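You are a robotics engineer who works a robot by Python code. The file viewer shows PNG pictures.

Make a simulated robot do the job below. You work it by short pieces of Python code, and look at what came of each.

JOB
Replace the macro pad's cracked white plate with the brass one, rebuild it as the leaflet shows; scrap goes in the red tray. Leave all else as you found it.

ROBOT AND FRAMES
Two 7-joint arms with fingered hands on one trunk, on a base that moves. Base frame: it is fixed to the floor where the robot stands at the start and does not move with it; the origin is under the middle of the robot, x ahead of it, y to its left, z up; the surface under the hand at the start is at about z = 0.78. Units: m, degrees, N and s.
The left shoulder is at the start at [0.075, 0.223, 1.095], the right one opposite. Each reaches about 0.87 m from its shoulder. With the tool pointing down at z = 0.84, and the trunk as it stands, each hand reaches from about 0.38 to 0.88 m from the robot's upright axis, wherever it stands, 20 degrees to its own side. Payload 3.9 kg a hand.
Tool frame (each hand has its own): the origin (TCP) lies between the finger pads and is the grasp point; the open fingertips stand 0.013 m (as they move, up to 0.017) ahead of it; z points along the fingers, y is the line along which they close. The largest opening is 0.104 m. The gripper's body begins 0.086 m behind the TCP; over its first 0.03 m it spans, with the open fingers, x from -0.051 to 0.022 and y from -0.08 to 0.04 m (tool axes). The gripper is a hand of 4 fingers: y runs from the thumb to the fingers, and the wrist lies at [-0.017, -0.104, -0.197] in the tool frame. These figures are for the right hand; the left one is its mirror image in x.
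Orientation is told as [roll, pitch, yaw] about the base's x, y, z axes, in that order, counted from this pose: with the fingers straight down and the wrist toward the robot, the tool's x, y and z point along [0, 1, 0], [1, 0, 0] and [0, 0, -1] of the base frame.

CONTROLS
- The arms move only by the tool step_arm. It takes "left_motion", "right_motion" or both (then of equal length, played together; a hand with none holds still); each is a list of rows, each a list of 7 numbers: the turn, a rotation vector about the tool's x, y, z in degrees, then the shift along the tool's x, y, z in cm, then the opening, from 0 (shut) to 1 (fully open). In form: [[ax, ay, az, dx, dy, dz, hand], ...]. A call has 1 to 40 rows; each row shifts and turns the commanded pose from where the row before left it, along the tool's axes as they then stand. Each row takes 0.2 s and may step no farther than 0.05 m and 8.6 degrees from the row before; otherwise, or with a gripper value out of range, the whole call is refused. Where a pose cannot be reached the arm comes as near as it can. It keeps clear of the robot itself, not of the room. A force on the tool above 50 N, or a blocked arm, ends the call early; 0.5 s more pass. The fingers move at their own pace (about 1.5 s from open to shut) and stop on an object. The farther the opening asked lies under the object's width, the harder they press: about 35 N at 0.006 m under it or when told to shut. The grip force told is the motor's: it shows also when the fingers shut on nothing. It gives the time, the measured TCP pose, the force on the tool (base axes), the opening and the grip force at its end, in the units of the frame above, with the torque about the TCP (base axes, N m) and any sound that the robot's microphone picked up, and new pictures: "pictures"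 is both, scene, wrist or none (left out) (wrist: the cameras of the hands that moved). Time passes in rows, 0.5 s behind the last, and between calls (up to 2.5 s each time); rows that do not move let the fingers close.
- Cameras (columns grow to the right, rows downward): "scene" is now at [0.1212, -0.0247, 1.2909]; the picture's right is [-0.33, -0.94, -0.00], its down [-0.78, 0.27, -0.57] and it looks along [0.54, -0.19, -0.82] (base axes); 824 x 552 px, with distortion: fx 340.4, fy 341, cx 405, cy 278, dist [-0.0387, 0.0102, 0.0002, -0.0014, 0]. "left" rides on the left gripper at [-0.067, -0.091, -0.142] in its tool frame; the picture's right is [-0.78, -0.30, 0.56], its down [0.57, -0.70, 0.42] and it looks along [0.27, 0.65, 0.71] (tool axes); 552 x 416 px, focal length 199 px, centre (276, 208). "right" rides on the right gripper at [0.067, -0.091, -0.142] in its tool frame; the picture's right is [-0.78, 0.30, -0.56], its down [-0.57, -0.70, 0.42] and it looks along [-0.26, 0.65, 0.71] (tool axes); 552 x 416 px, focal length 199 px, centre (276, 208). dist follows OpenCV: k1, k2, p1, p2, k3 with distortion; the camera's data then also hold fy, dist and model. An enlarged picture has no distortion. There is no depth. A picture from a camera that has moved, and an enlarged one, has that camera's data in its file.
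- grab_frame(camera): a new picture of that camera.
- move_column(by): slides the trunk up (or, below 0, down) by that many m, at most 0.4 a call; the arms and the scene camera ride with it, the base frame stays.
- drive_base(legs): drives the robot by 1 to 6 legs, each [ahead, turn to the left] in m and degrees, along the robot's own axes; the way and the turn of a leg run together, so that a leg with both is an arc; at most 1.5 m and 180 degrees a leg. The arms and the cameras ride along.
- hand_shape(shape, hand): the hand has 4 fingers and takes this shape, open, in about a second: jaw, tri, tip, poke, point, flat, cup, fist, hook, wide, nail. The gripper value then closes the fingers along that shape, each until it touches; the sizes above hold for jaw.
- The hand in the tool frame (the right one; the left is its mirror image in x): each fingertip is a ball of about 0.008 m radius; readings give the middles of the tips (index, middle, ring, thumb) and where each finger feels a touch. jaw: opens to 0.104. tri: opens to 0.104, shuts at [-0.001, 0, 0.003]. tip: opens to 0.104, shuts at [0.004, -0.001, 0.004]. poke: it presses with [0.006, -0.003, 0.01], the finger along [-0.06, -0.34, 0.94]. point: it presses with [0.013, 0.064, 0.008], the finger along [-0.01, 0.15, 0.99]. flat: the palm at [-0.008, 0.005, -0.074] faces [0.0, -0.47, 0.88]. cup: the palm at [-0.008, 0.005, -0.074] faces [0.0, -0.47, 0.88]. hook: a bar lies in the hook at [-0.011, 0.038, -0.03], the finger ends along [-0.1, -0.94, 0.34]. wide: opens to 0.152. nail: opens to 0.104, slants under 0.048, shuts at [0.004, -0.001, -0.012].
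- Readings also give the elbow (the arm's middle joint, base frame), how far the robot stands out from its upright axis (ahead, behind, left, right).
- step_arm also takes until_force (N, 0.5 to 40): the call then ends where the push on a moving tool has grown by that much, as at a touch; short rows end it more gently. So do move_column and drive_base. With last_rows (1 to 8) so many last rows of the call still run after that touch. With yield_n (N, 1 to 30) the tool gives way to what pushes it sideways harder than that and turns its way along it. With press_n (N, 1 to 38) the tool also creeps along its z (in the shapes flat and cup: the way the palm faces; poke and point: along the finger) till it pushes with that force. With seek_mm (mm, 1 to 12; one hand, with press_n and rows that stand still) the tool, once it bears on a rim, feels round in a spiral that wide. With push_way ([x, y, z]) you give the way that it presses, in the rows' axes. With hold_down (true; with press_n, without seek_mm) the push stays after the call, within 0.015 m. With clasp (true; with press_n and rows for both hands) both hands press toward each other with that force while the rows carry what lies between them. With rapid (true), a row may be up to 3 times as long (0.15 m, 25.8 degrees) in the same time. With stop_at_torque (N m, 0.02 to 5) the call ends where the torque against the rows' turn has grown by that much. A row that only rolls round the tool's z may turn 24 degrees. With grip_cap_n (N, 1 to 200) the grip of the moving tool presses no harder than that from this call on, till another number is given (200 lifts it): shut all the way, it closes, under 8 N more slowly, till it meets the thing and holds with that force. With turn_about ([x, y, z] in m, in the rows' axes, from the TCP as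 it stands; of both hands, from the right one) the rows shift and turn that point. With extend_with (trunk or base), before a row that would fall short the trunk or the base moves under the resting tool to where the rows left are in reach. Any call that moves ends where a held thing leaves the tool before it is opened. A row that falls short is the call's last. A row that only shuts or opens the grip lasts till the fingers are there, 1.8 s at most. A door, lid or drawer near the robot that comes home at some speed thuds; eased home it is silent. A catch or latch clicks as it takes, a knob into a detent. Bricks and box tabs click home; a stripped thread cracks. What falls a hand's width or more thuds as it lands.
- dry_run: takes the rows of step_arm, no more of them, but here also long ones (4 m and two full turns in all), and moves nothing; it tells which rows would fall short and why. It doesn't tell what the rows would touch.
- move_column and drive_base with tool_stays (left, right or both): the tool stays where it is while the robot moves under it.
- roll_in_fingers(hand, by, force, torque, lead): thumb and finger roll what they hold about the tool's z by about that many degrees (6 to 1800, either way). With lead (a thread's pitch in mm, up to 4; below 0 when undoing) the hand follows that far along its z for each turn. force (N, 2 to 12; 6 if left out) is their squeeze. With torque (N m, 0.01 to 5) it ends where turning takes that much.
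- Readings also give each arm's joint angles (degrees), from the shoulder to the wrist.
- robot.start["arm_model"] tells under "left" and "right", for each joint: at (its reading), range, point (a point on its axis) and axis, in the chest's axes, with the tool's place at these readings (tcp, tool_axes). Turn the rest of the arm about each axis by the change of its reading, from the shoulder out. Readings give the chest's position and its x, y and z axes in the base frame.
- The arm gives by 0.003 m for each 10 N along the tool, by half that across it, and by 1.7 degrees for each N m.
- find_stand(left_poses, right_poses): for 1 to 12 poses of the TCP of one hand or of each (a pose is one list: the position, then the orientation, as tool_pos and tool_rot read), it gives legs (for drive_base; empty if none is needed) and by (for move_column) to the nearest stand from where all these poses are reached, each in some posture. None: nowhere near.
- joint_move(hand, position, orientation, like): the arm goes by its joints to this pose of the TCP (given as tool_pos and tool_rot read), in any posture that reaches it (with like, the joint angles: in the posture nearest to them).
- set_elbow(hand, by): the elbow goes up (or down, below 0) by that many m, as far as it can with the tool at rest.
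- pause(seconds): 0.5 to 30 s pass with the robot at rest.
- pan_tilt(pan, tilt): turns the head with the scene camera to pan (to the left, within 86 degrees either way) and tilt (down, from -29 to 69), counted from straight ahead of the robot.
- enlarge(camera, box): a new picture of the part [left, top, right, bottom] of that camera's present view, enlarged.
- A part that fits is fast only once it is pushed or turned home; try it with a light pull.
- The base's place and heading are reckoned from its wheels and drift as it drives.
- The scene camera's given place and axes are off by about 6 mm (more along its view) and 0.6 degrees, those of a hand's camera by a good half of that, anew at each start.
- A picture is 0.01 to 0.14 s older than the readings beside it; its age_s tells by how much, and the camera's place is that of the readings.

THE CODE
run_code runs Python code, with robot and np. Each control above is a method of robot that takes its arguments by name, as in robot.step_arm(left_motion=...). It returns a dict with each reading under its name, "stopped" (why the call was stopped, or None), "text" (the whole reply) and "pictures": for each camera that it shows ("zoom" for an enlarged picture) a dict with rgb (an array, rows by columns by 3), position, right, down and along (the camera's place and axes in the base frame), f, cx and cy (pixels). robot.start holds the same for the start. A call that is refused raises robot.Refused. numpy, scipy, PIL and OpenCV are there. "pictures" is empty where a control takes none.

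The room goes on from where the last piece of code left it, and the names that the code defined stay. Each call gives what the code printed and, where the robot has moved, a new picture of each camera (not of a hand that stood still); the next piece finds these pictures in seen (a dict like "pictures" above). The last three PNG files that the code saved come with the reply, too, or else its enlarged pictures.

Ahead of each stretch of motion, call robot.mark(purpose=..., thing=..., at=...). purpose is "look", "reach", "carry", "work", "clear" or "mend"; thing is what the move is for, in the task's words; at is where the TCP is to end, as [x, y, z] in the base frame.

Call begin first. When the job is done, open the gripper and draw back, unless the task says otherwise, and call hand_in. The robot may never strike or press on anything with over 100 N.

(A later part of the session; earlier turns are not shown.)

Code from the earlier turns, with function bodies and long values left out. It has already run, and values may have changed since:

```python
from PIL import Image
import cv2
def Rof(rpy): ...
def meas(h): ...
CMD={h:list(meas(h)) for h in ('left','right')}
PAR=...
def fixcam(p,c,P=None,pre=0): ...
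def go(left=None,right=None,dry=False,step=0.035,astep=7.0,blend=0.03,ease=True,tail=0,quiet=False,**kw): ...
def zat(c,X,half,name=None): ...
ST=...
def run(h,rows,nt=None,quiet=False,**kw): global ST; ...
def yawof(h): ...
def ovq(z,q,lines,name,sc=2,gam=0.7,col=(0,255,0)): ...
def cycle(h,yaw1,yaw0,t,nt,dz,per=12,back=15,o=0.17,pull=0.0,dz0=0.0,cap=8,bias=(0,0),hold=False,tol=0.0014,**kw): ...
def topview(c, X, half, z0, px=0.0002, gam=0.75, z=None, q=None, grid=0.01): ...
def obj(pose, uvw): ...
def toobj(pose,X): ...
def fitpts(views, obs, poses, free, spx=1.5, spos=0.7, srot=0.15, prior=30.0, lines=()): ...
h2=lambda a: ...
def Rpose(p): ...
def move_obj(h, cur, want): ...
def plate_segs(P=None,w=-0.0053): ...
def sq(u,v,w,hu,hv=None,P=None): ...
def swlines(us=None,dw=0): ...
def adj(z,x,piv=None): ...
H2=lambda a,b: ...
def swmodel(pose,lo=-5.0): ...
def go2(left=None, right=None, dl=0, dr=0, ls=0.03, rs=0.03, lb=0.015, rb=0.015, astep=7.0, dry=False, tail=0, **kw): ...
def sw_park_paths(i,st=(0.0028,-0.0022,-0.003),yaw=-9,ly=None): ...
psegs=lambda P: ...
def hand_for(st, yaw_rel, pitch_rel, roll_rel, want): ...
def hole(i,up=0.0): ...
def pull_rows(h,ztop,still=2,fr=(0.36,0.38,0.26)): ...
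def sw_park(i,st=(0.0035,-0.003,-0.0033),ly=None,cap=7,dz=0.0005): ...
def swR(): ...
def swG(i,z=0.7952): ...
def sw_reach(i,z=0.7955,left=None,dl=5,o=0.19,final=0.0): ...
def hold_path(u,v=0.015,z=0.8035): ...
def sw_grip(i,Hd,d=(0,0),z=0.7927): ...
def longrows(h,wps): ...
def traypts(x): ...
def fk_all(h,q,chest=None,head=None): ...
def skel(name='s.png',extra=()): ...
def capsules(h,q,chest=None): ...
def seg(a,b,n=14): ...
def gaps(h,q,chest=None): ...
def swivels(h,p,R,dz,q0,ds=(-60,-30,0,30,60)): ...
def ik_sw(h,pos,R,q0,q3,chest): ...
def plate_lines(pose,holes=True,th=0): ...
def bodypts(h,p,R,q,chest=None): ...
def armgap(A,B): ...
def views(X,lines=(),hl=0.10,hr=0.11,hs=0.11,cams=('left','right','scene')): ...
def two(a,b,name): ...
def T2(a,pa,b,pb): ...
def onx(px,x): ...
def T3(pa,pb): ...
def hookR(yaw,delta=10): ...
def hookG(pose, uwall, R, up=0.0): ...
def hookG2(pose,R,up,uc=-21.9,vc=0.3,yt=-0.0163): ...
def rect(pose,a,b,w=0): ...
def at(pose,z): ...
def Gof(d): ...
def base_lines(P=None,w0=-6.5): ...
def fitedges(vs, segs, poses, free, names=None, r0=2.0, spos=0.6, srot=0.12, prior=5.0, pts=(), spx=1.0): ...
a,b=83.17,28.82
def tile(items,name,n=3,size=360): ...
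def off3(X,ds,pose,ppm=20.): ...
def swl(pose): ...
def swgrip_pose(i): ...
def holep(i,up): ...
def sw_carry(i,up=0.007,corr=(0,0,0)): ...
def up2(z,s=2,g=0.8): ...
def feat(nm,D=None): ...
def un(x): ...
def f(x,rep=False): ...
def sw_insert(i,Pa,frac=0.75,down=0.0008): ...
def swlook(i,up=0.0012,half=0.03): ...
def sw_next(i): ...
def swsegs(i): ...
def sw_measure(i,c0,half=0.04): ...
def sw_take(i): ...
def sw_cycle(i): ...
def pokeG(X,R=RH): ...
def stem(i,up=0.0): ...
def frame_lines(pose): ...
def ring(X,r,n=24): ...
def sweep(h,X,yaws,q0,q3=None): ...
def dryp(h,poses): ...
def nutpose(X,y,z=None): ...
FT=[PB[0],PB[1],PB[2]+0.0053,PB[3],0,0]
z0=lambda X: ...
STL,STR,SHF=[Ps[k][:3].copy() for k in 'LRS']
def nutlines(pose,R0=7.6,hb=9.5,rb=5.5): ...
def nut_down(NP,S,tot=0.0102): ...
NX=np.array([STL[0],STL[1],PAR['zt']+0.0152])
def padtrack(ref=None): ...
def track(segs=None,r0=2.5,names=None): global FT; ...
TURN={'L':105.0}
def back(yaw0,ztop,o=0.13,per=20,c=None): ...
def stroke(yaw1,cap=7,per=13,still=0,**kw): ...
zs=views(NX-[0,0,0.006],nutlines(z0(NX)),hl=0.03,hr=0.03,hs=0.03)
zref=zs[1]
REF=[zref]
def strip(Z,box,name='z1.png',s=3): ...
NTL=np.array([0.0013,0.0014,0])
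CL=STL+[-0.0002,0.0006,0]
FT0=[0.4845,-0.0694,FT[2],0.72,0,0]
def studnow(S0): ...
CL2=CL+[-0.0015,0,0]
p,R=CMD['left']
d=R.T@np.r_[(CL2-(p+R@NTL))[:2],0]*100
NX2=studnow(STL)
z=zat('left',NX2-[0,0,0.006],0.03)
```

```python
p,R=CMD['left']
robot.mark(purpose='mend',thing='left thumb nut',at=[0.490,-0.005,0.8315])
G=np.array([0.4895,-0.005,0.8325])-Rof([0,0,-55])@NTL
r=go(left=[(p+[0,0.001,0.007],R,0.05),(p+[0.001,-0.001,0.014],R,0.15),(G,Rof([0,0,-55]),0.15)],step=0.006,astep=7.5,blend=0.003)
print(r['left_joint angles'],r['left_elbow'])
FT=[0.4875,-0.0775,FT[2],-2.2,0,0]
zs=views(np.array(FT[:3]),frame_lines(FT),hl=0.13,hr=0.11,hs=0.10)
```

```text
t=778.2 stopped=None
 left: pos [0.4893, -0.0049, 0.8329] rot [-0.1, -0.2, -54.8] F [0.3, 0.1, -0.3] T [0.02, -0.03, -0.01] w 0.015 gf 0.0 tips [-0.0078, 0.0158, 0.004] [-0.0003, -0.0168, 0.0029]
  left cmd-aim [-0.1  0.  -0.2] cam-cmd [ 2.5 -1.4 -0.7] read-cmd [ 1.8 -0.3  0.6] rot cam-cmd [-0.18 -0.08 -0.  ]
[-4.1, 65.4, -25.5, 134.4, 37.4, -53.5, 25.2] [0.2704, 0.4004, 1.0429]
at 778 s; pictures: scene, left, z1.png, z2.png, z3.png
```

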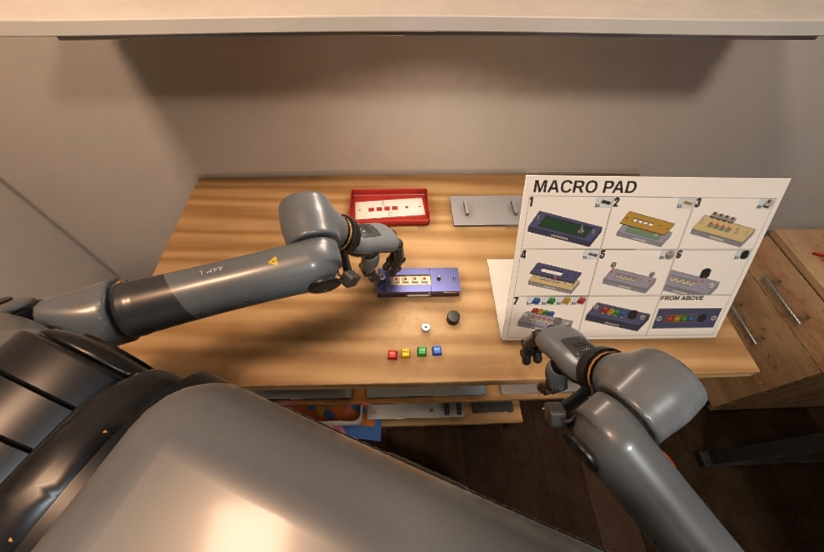

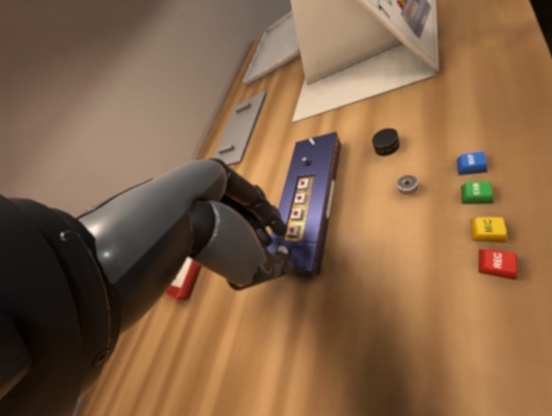

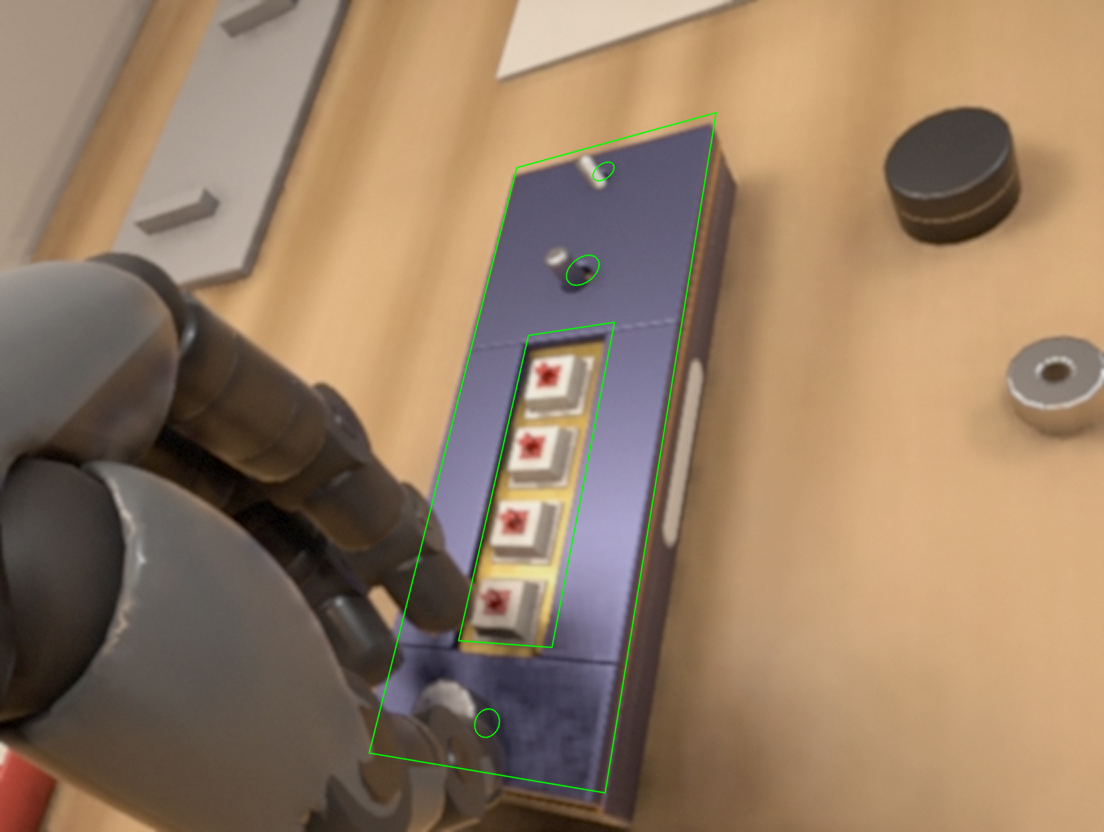

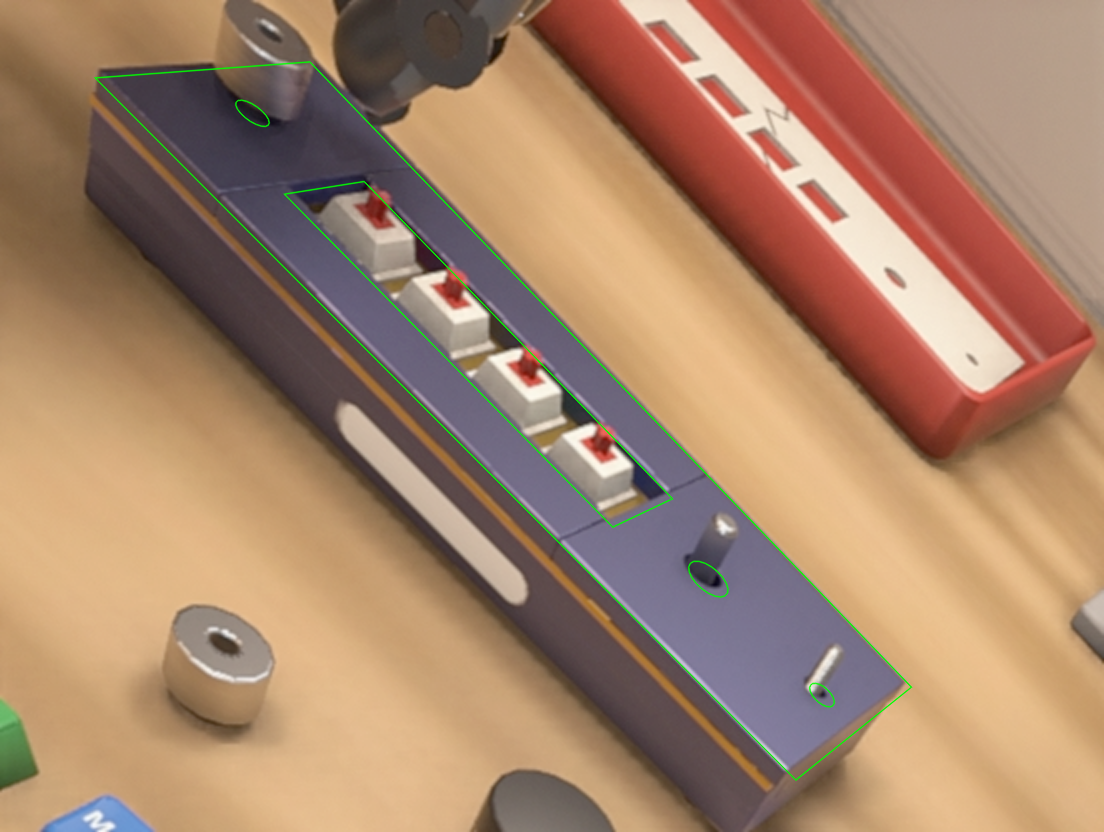

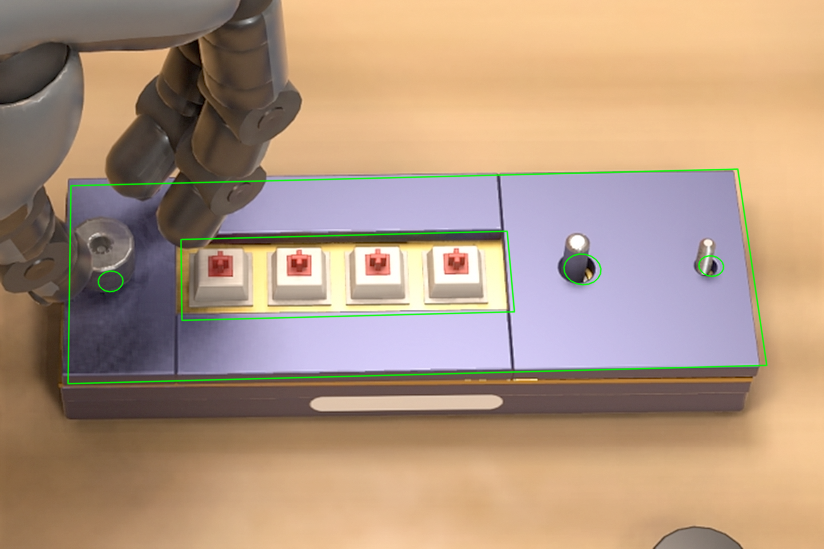

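```python
import inspect
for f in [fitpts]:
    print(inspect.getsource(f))
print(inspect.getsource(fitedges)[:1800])
print(CMD['left'][0], yawof('left'), TURN, FT, PAR)
C=np.array([0.4885,-0.0763,0.8042])
vs=views(C,[],0.11,0.11,0.11)
```

```text
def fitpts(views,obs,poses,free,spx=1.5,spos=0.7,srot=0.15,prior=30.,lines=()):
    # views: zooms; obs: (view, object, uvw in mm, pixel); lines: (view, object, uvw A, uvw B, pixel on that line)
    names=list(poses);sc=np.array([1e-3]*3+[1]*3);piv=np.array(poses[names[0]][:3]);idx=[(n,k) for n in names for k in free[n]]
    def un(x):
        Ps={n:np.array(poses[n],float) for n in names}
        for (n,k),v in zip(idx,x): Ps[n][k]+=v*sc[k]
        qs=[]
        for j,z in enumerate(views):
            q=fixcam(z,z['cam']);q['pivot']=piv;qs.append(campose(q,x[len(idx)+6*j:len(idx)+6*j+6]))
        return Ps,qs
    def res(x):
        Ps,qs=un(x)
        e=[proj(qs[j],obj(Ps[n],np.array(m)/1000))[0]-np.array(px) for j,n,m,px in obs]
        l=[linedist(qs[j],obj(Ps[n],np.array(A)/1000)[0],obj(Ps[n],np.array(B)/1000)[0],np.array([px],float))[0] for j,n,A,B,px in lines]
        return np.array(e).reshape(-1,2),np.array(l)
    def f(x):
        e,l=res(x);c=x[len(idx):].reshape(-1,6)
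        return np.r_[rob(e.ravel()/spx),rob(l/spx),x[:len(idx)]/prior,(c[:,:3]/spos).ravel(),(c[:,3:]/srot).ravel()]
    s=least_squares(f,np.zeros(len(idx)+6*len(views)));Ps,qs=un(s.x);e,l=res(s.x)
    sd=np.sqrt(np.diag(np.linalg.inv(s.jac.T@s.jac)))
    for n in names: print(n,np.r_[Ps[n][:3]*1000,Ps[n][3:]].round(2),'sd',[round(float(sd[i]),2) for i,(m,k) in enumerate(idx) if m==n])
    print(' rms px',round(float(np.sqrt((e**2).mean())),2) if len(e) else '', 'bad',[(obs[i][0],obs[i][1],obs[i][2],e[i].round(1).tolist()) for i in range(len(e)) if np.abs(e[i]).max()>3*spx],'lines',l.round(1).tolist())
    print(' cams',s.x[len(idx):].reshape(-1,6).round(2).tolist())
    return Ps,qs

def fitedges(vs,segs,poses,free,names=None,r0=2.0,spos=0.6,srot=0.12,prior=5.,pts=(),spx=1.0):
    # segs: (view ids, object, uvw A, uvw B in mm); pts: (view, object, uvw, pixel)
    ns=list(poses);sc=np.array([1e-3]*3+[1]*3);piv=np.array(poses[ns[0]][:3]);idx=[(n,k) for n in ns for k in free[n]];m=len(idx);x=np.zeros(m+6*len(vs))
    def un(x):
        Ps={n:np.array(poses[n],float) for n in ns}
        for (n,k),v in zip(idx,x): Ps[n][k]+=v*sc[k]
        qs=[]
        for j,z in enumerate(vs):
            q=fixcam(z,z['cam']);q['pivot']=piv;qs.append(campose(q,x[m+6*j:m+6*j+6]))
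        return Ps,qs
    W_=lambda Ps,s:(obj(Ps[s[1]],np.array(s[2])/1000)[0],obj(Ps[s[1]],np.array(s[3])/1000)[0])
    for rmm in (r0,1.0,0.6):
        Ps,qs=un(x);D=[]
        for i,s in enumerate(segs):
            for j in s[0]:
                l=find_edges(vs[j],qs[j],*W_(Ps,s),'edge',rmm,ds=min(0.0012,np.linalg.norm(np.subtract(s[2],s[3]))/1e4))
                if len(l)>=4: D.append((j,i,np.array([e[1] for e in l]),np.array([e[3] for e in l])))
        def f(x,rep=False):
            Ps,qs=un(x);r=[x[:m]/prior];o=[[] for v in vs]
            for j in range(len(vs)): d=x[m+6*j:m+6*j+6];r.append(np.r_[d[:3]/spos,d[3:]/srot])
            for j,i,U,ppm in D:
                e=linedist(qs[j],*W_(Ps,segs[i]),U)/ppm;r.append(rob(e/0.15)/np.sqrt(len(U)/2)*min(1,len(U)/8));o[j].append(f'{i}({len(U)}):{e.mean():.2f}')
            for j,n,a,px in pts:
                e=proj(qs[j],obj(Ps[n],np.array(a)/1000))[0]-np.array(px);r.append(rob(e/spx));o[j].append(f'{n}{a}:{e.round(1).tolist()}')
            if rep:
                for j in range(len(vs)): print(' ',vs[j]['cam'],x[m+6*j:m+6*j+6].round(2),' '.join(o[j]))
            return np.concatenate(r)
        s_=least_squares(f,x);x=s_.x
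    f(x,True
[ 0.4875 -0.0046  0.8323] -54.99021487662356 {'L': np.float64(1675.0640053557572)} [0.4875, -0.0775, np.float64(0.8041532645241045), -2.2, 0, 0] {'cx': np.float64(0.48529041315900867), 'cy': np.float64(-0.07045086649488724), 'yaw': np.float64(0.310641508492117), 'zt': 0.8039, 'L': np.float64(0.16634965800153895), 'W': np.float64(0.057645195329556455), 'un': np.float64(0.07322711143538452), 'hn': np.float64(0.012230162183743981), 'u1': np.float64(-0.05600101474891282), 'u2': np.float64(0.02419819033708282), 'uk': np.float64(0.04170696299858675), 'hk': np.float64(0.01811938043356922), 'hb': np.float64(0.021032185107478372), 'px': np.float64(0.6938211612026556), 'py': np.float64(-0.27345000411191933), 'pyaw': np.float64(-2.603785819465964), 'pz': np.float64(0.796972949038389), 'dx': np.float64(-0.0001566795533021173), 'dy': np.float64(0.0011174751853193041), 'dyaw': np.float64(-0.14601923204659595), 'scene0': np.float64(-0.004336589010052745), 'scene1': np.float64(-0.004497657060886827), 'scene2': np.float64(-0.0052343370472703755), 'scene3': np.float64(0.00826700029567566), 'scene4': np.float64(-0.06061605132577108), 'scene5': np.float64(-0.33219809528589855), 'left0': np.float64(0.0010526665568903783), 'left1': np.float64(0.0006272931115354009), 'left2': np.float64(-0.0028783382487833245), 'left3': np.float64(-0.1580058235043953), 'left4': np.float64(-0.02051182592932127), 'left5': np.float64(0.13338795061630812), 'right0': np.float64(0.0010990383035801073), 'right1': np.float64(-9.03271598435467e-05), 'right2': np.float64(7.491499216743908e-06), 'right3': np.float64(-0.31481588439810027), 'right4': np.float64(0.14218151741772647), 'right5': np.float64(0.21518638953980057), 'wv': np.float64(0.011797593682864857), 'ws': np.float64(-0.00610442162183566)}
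at 778 s; pictures: z1.png, z2.png, z3.png
```

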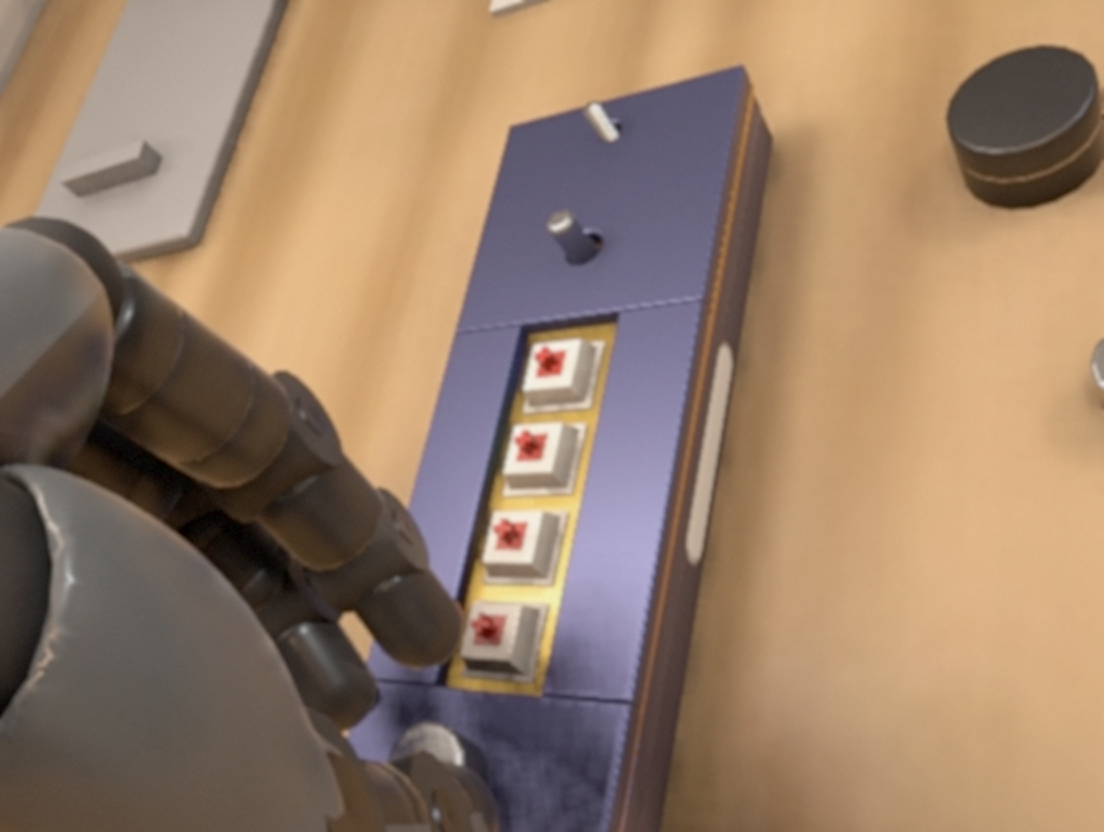

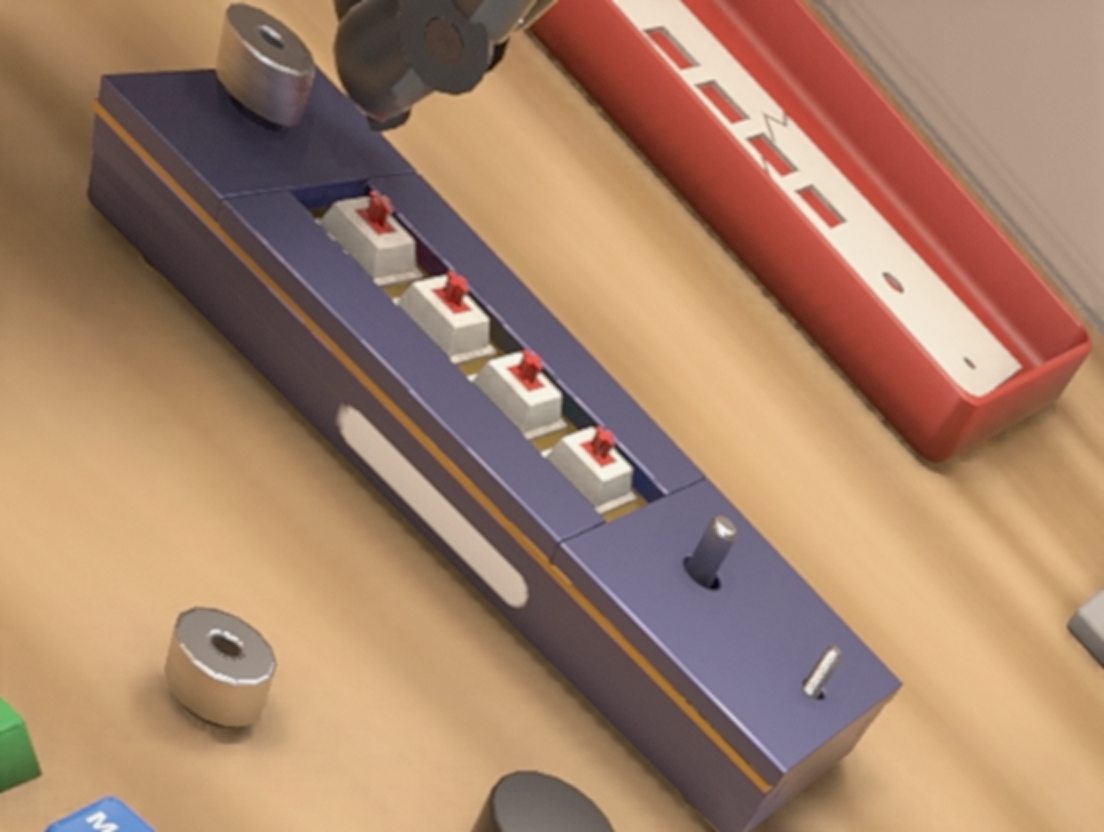

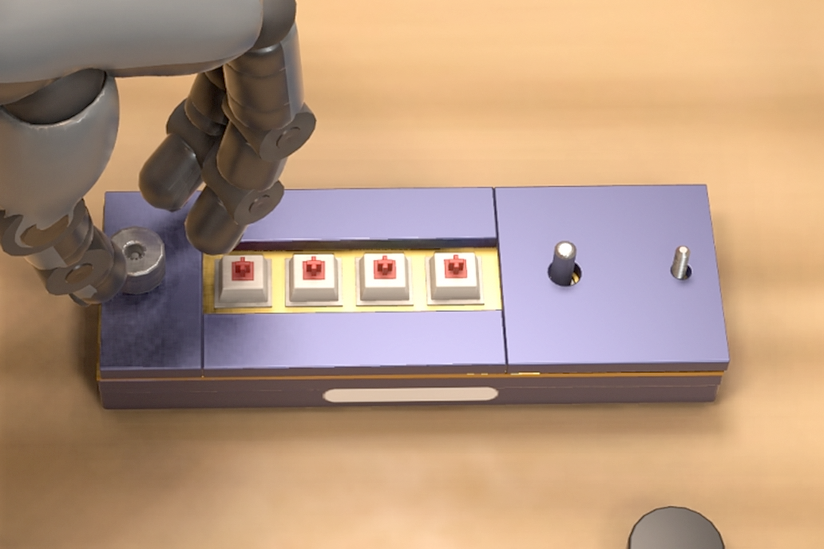

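```python
obs=[(0,'f',(a,b,0),(511,127)),(0,'f',(a,-b,0),(743,67)),(0,'f',(24.2,b,0),(458,332)),(0,'f',(24.2,-b,0),(703,297)),(0,'f',(-56,-b,0),(632,703)),
(1,'f',(-a,-b,0),(104,76)),(1,'f',(a,b,0),(900,685)),(1,'f',(a,-b,0),(781,768)),(1,'f',(24.2,b,0),(707,480)),(1,'f',(24.2,-b,0),(561,542)),(1,'f',(-56,-b,0),(224,199)),(1,'f',(-56,b,0),(416,174)),
(2,'f',(-a,b,0),(105,192)),(2,'f',(a,b,0),(706,185)),(2,'f',(a,-b,0),(727,362)),(2,'f',(-a,-b,0),(101,369)),
(0,'st',(0,0,0),(594,108)),(1,'st',(0,0,0),(833,651)),(2,'st',(0,0,0),(682,250)),
(0,'sh',(0,0,0),(560,220)),(1,'sh',(0,0,0),(722,526)),(2,'sh',(0,0,0),(566,249)),
(1,'n',(0,0,0),(270,36)),(2,'n',(0,0,0),(134,254))]
obs2=[(j,n,m,(px if j==2 else (px[0]/2,px[1]/2))) for j,n,m,px in obs]
P0={'f':[0.4885,-0.0763,0.8042,-3,0,0],'st':[0.485,-0.149,0.8135,0,0,0],'sh':[0.486,-0.118,0.815,0,0,0],'n':[0.492,-0.003,0.816,0,0,0]}
Ps,qs=fitpts(vs,obs2,P0,{'f':[0,1,2,3],'st':[0,1,2],'sh':[0,1,2],'n':[0,1,2]})
for n in ('st','sh','n'): print(n,toobj(Ps['f'],Ps[n][:3]).round(2))
zn=zat('right',Ps['n'][:3]-np.array([0,0,0.006]),0.03,'z1.png')
zn2=zat('scene',Ps['n'][:3]-np.array([0,0,0.006]),0.03,'z2.png')
```

```text
f [490.01 -75.83 802.57  -3.1    0.     0.  ] sd [0.58, 0.45, 0.62, 0.17]
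st [ 486.5  -148.24  812.01    0.      0.      0.  ] sd [0.84, 0.57, 0.88]
sh [ 487.99 -116.97  813.73    0.      0.      0.  ] sd [0.81, 0.55, 0.86]
n [493.24  -2.15 815.54   0.     0.     0.  ] sd [0.92, 0.6, 0.92]
 rms px 0.88 bad [] lines []
 cams [[0.25, 0.32, 0.01, 0.01, 0.0, -0.06], [-0.5, -0.75, -0.29, -0.04, -0.03, 0.05], [0.25, 0.44, 0.28, -0.01, -0.0, 0.0]]
st [[72.5   0.41  9.44]]
sh [[41.19  0.21 11.16]]
n [[-73.74  -0.75  12.97]]
at 778 s; pictures: z1.png, z2.png
```

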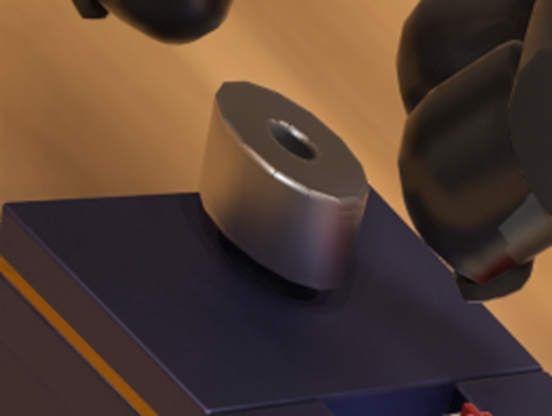

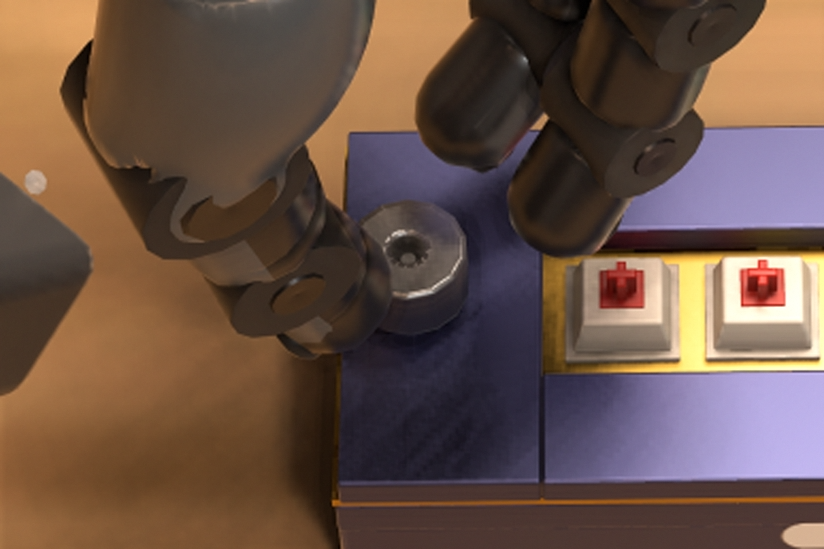

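```python
vs2=vs+[zn,zn2]
obs3=obs2+[(3,'n',(0,0,0),(292,139)),(4,'n',(0,0,0),(407,251)),(3,'f',(-a,-b,0),(4,204)),(3,'f',(-56,-b,0),(207,411)),(3,'f',(-56,b,0),(541,367)),(4,'f',(-a,b,0),(351,133)),(4,'f',(-a,-b,0),(340,483)),(4,'f',(-56,-b,0),(542,481))]
P0['f']=[0.490,-0.0758,0.8042,-3.1,0,0]
Ps,qs=fitpts(vs2,obs3,P0,{'f':[0,1,3],'st':[0,1,2],'sh':[0,1,2],'n':[0,1,2]},spos=1.0)
for n in ('st','sh','n'): print(n,toobj(Ps['f'],Ps[n][:3]).round(2))
ovq(zn,qs[3],nutlines(Ps['n'])+frame_lines(Ps['f']),'z1.png',sc=2)
im=cv2.resize(zn['rgb'],None,fx=2,fy=2,interpolation=cv2.INTER_CUBIC).astype(float)
Image.fromarray(np.clip(255*(im/255)**0.5,0,255).astype(np.uint8)).save('z2.png')
```

```text
f [489.6  -75.75 804.2   -3.02   0.     0.  ] sd [0.55, 0.48, 0.14]
st [ 486.33 -148.06  813.35    0.      0.      0.  ] sd [0.86, 0.6, 0.7]
sh [ 487.79 -116.81  815.09    0.      0.      0.  ] sd [0.82, 0.58, 0.66]
n [493.84  -2.03 816.37   0.     0.     0.  ] sd [0.64, 0.51, 0.28]
 rms px 1.33 bad [] lines []
 cams [[0.28, 0.03, 0.86, -0.02, -0.0, -0.05], [-0.49, -0.58, 1.0, -0.04, -0.03, 0.05], [0.5, 0.49, 1.0, -0.02, -0.0, 0.01], [-0.65, -0.69, 0.6, 0.05, 0.03, -0.01], [0.36, 0.74, 0.79, 0.04, -0.04, 0.0]]
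st [[72.38  0.54  9.15]]
sh [[41.1   0.35 10.89]]
n [[-73.84   0.35  12.17]]
at 778 s; pictures: z1.png, z2.png
```

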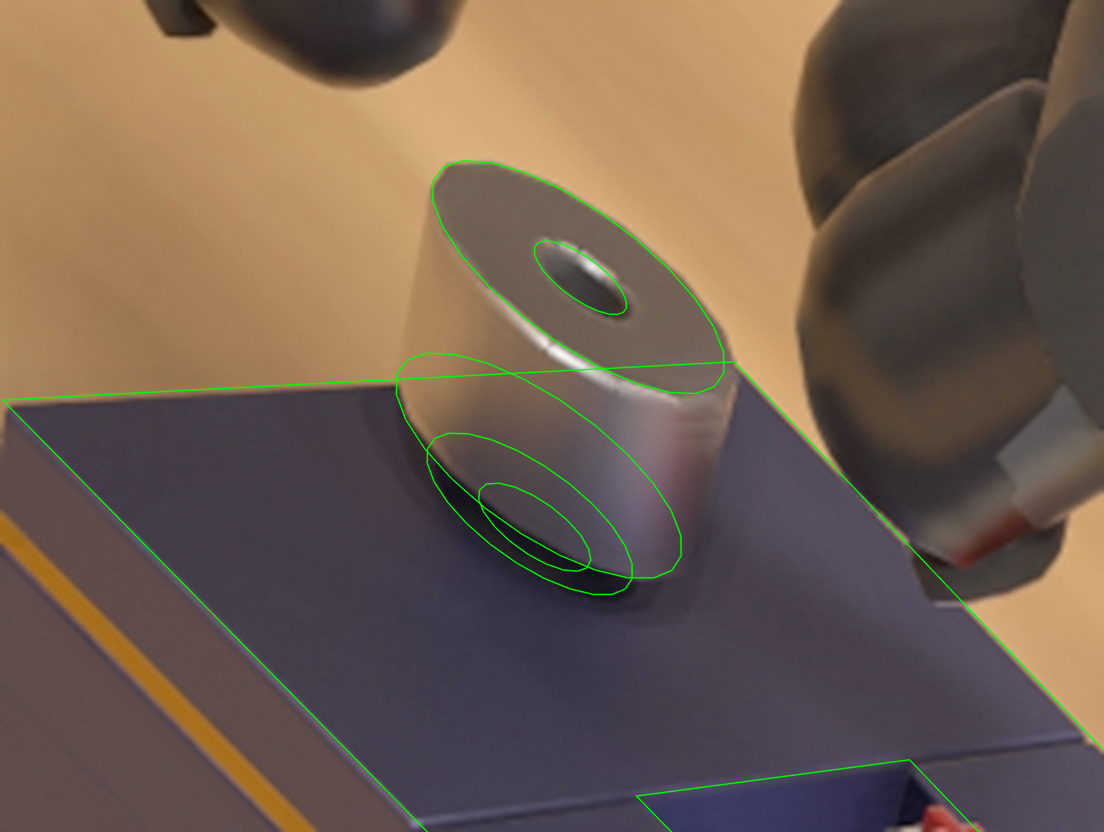

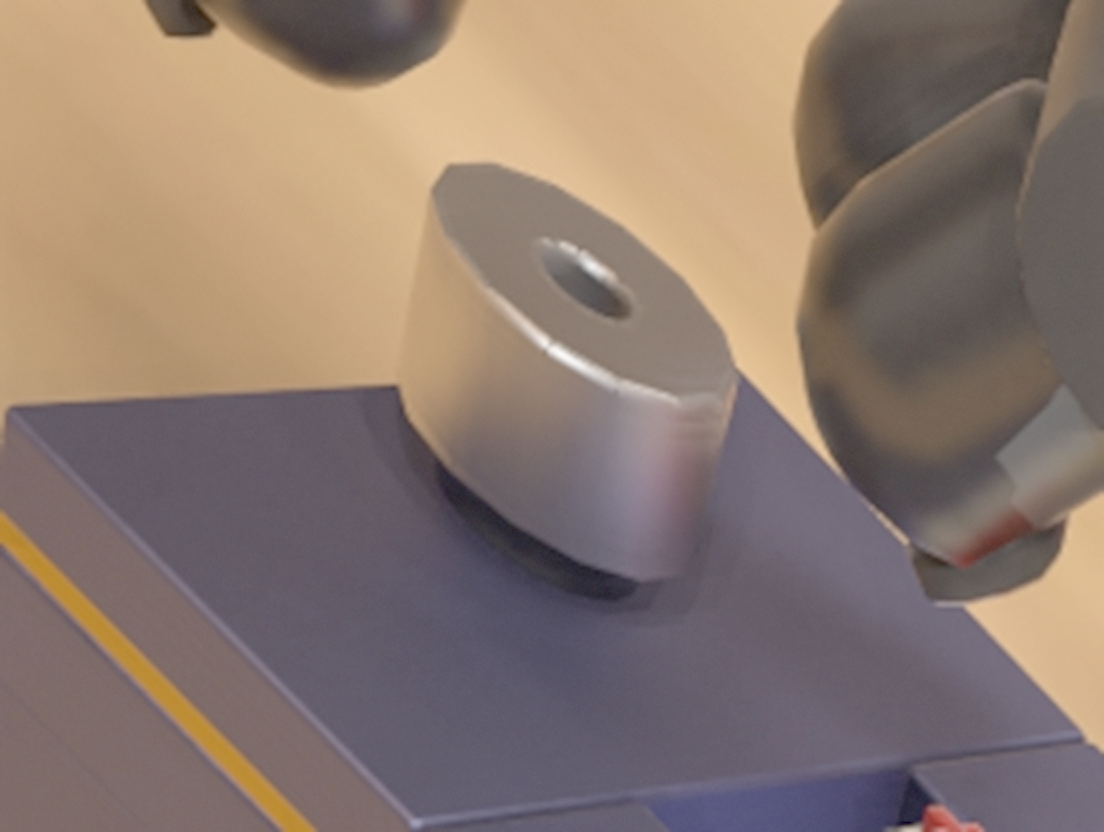

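```python
FT=list(Ps['f']);FT0=list(FT)
NLc=np.array([0.4935,-0.0021,0.8164])
STR=np.array(Ps['st'][:3]);SHF=np.array(Ps['sh'][:3])
G,R_=nutpose(NLc,-40,0.8164+0.0009)
robot.mark(purpose='reach',thing='left thumb nut',at=G.tolist())
r=go(left=[(G+[0,0,0.012],R_,0.15),(G,R_,0.15)],step=0.008,blend=0.006)
vs=views(NLc,[],0.04,0.04,0.04)
```

```text
t=779.7 stopped=None
 left: pos [0.4914, -0.0029, 0.8175] rot [-0.1, 0.0, -40.2] F [-0.5, 0.0, 2.1] T [0.02, 0.04, 0.0] w 0.0155 gf 0.0 tips [-0.0078, 0.0158, 0.004] [-0.0003, -0.0168, 0.0029]
 extra {'left_touch': [None, None, None, [-0.0039, -0.0203, 0.0135]]}
  left cmd-aim [ 0.1 -0.1  0. ] cam-cmd [-0.1 -1.5 -0. ] read-cmd [-0.3 -0.6  0.2] rot cam-cmd [-0.06  0.11 -0.14]
at 780 s; pictures: scene, left, z1.png, z2.png, z3.png
```

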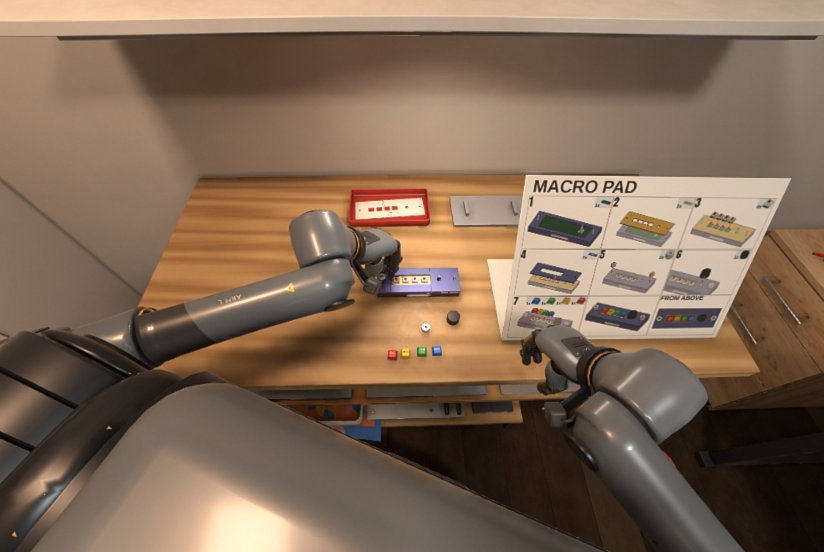

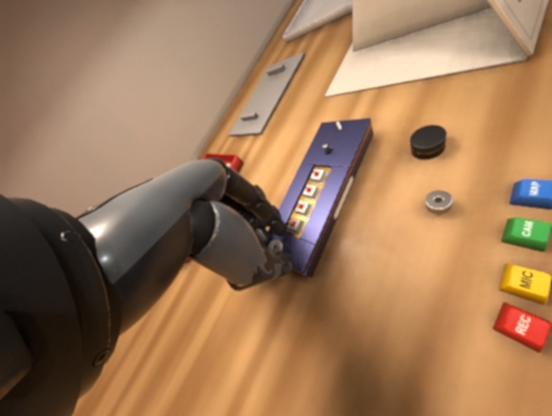

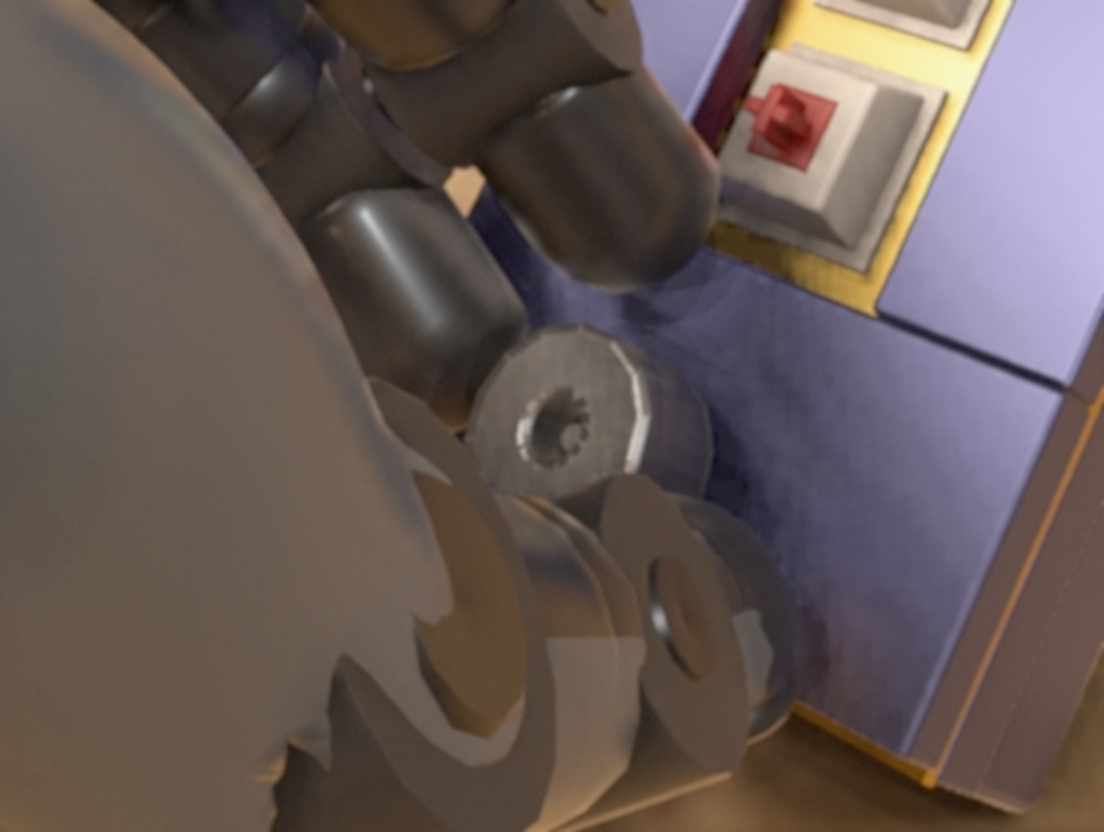

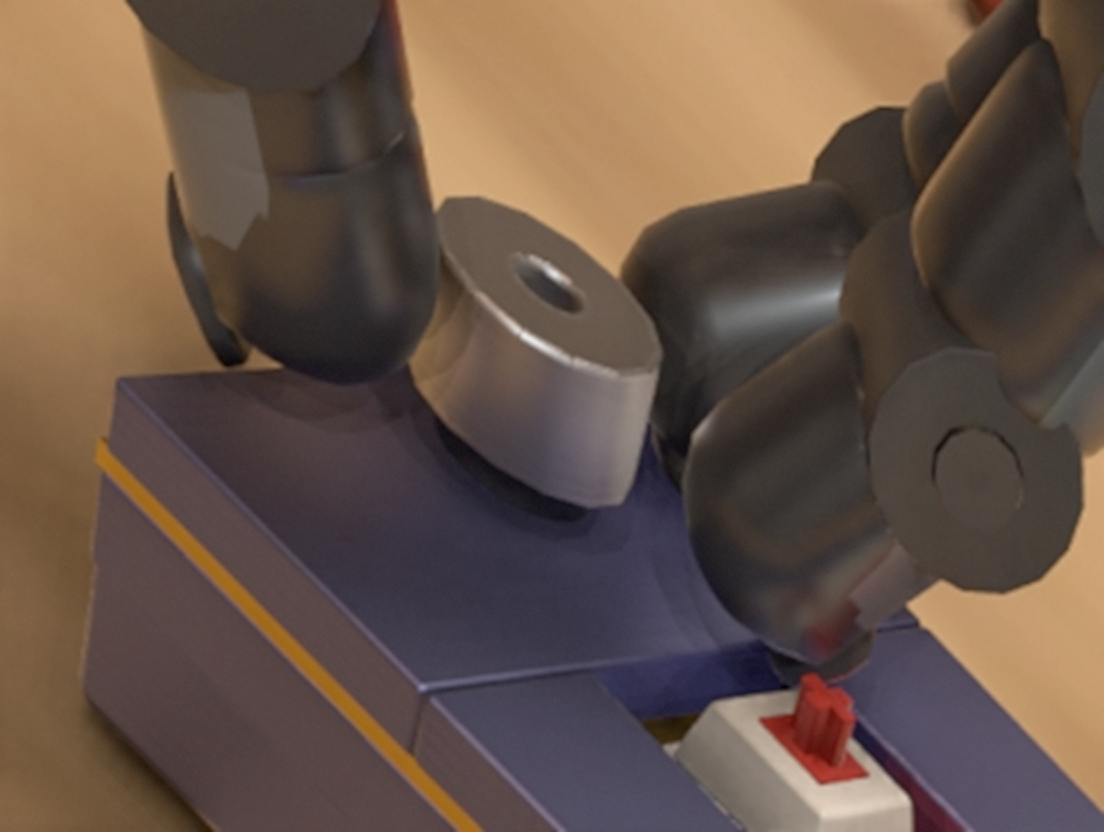

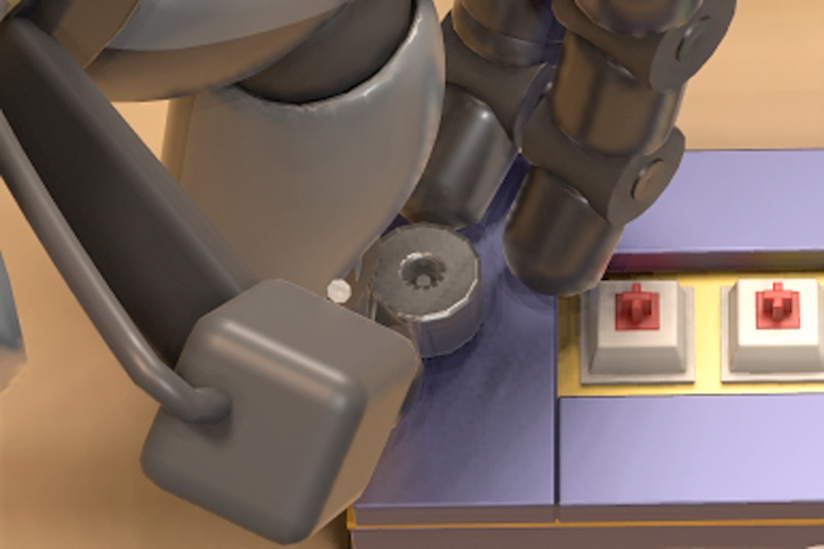

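```python
Ps,qs=fitpts(vs,[(0,'n',(0,0,0),H2(555,428)),(1,'n',(0,0,0),H2(548,282)),(2,'n',(0,0,0),(423,271))],{'n':list(NLc)+[0,0,0]},{'n':[0,1,2]})
p,R=CMD['left'];print(R.T@(np.array(Ps['n'][:3])-p)*1000)
m=meas('left');print(m[1].T@(np.array(Ps['n'][:3])-m[0])*1000)
print(ST['text'])
```

```text
n [493.26  -2.12 816.25   0.     0.     0.  ] sd [0.98, 0.48, 1.01]
 rms px 0.27 bad [] lines []
 cams [[0.04, -0.71, 0.06, -0.0, 0.0, 0.0], [-0.09, 0.04, -0.12, 0.0, -0.0, -0.0], [0.05, 0.67, 0.06, 0.0, 0.0, -0.0]]
[1.1232 1.0798 1.0885]
[2.2717 0.1805 1.0511]
clock: 779.7
left_tool_pos: [0.4914, -0.0029, 0.8175]
left_tool_rot: [-0.1, 0.0, -40.2]
left_wrist_force: [-0.5, 0.0, 2.1]
left_torque: [0.02, 0.04, 0.0]
left_gripper_width: 0.0155
left_grasp_force: 0.0
left_shape: tri
left_fingertips: [[-0.0078, 0.0158, 0.004], [0.0114, 0.0149, 0.0041], [0.0302, -0.007, -0.0535], [-0.0003, -0.0168, 0.0029]]
left_touch: [-, -, -, [-0.0039, -0.0203, 0.0135]]
left_joint angles: [-5.9, 57.4, -28.0, 133.1, 21.6, -60.7, 39.6]
left_elbow: [0.2548, 0.3841, 1.0081]
right_tool_pos: [0.2746, -0.2502, 0.8301]
right_tool_rot: [0.1, 3.1, 4.9]
right_wrist_force: [0.5, 0.6, -0.3]
right_torque: [0.01, 0.03, 0.04]
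right_gripper_width: 0.0311
right_grasp_force: 0.0
right_shape: tri
right_fingertips: [[0.0091, 0.0228, 0.0036], [-0.0115, 0.0231, 0.0036], [-0.0308, -0.0068, -0.0543], [-0.0001, -0.0237, 0.0024]]
right_joint angles: [-5.2, 44.6, -41.8, 143.4, 12.8, -74.6, 28.5]
right_elbow: [-0.1337, -0.3957, 0.953]
left joints allow a turn about the tool's z of: [230.0, -100.0]
trunk travel left (down, up): [-0.628, 0.312]
robot x, y, heading: [-0.0164, 0.0024, -26.3]
stands out: [0.513, 0.235, 0.538, 0.49]
chest position: [-0.0117, 0.0022, 1.1758]
chest axes: [[0.8968, -0.4425, 0.0001], [0.4425, 0.8968, 0.0002], [-0.0002, -0.0001, 1.0]]
head pan, tilt: [21.9, 56.0]
at 780 s; pictures: none, as the robot has not moved
```

```python
robot.mark(purpose='work',thing='left thumb nut',at=CMD['left'][0].tolist())
y0=yawof('left')
r=run('left',[[0,0,0,0,0,-0.06,0.15],[0,0,0,0,0,0,0.0],[0,0,0,0,0,0,0.0]],quiet=True,grip_cap_n=9,yield_n=1.5)
print(r['left_touch'],r['left_fingertips'])
za=zat('right',NLc-[0,0,0.004],0.03,'z1.png')
r=run('left',[[0,0,5,0,0,0,0.0]]*9+[[0,0,0,0,0,0,0.0]]*2,NTL,quiet=True,stop_at_torque=0.07)
print(r['text'].split('\n')[0]);print(y0-yawof('left'),r['left_touch'],r['left_fingertips'],r['left_torque'])
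zb=zat('right',NLc-[0,0,0.004],0.03,'z2.png');zc=zat('scene',C,0.11,'z3.png')
```

```text
t=781.0 stop=None F=[0.22, -0.07, 1.41] T=[0.01, 0.03, 0.03] w=0.0067 gf=7.0 yaw=-40.1 
[[-0.0046, 0.0041, 0.0044], [0.0071, 0.0072, 0.0044], None, [0.0001, -0.0091, 0.0056]] [[-0.0077, 0.0105, 0.0035], [0.0109, 0.0112, 0.0039], [0.0295, -0.0069, -0.058], [-0.0003, -0.013, 0.0023]]
t=783.6 stop=None F=[-1.1, 2.23, -0.28] T=[-0.01, -0.08, 0.04] w=0.0039 gf=8.6 yaw=-84.8 
clock: 783.6
44.996378242817705 [[-0.0035, 0.0031, 0.0019], [0.0078, 0.0053, 0.0066], None, [0.0004, -0.0067, 0.0024]] [[-0.0074, 0.0066, 0.0021], [0.011, 0.0074, 0.0037], [0.0305, -0.0047, -0.0637], [-0.0008, -0.009, 0.0025]] [-0.01, -0.08, 0.04]
at 784 s; pictures: scene, left, z1.png, z2.png, z3.png
```

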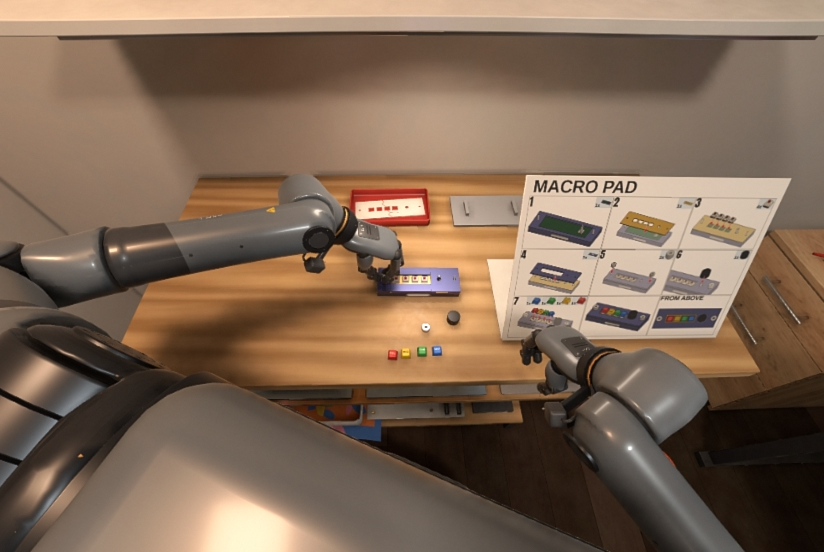

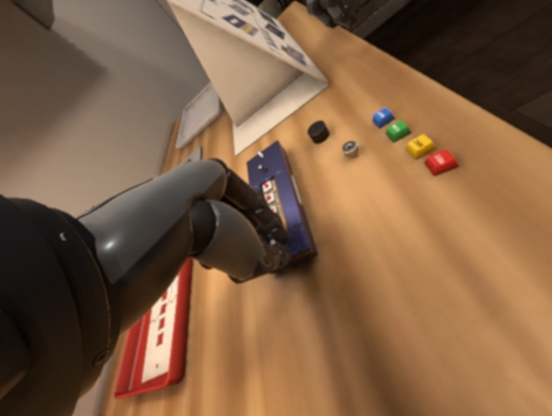

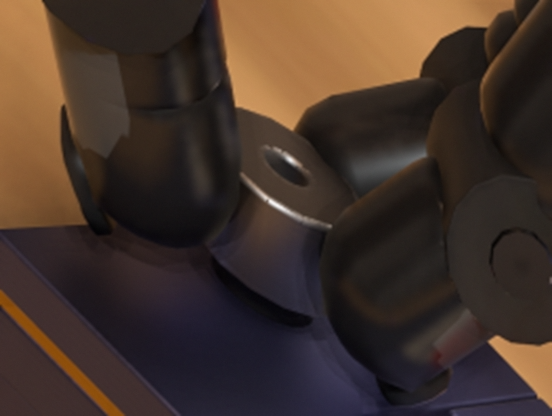

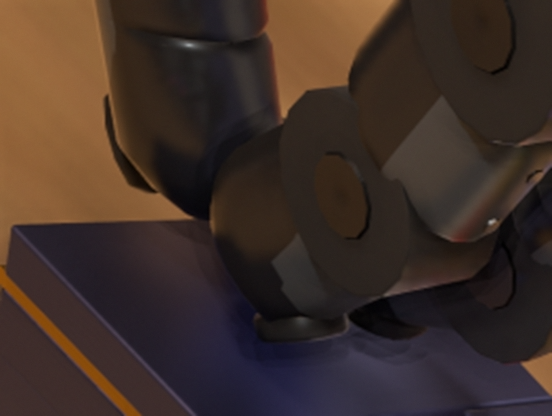

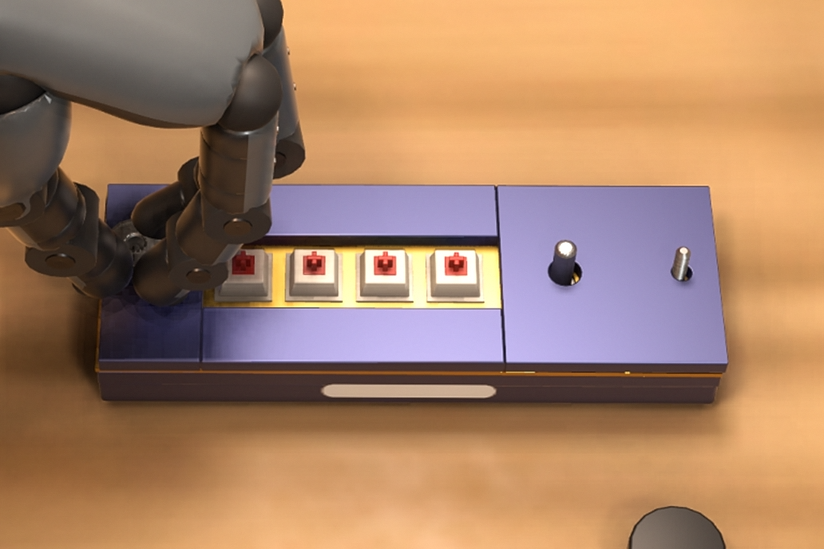

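```python
vs_before=vs
r=run('left',[[0,0,0,0,0,0,0.15]],quiet=True)
Cn=np.array([0.495,-0.002,0.8163])
vs=views(Cn,[],0.035,0.03,0.03)
```

```text
t=785.1 stop=None F=[-0.36, 0.78, 0.05] T=[0.01, 0.02, 0.03] w=0.0161 gf=0.1 yaw=-84.9
at 785 s; pictures: scene, left, z1.png, z2.png, z3.png
```

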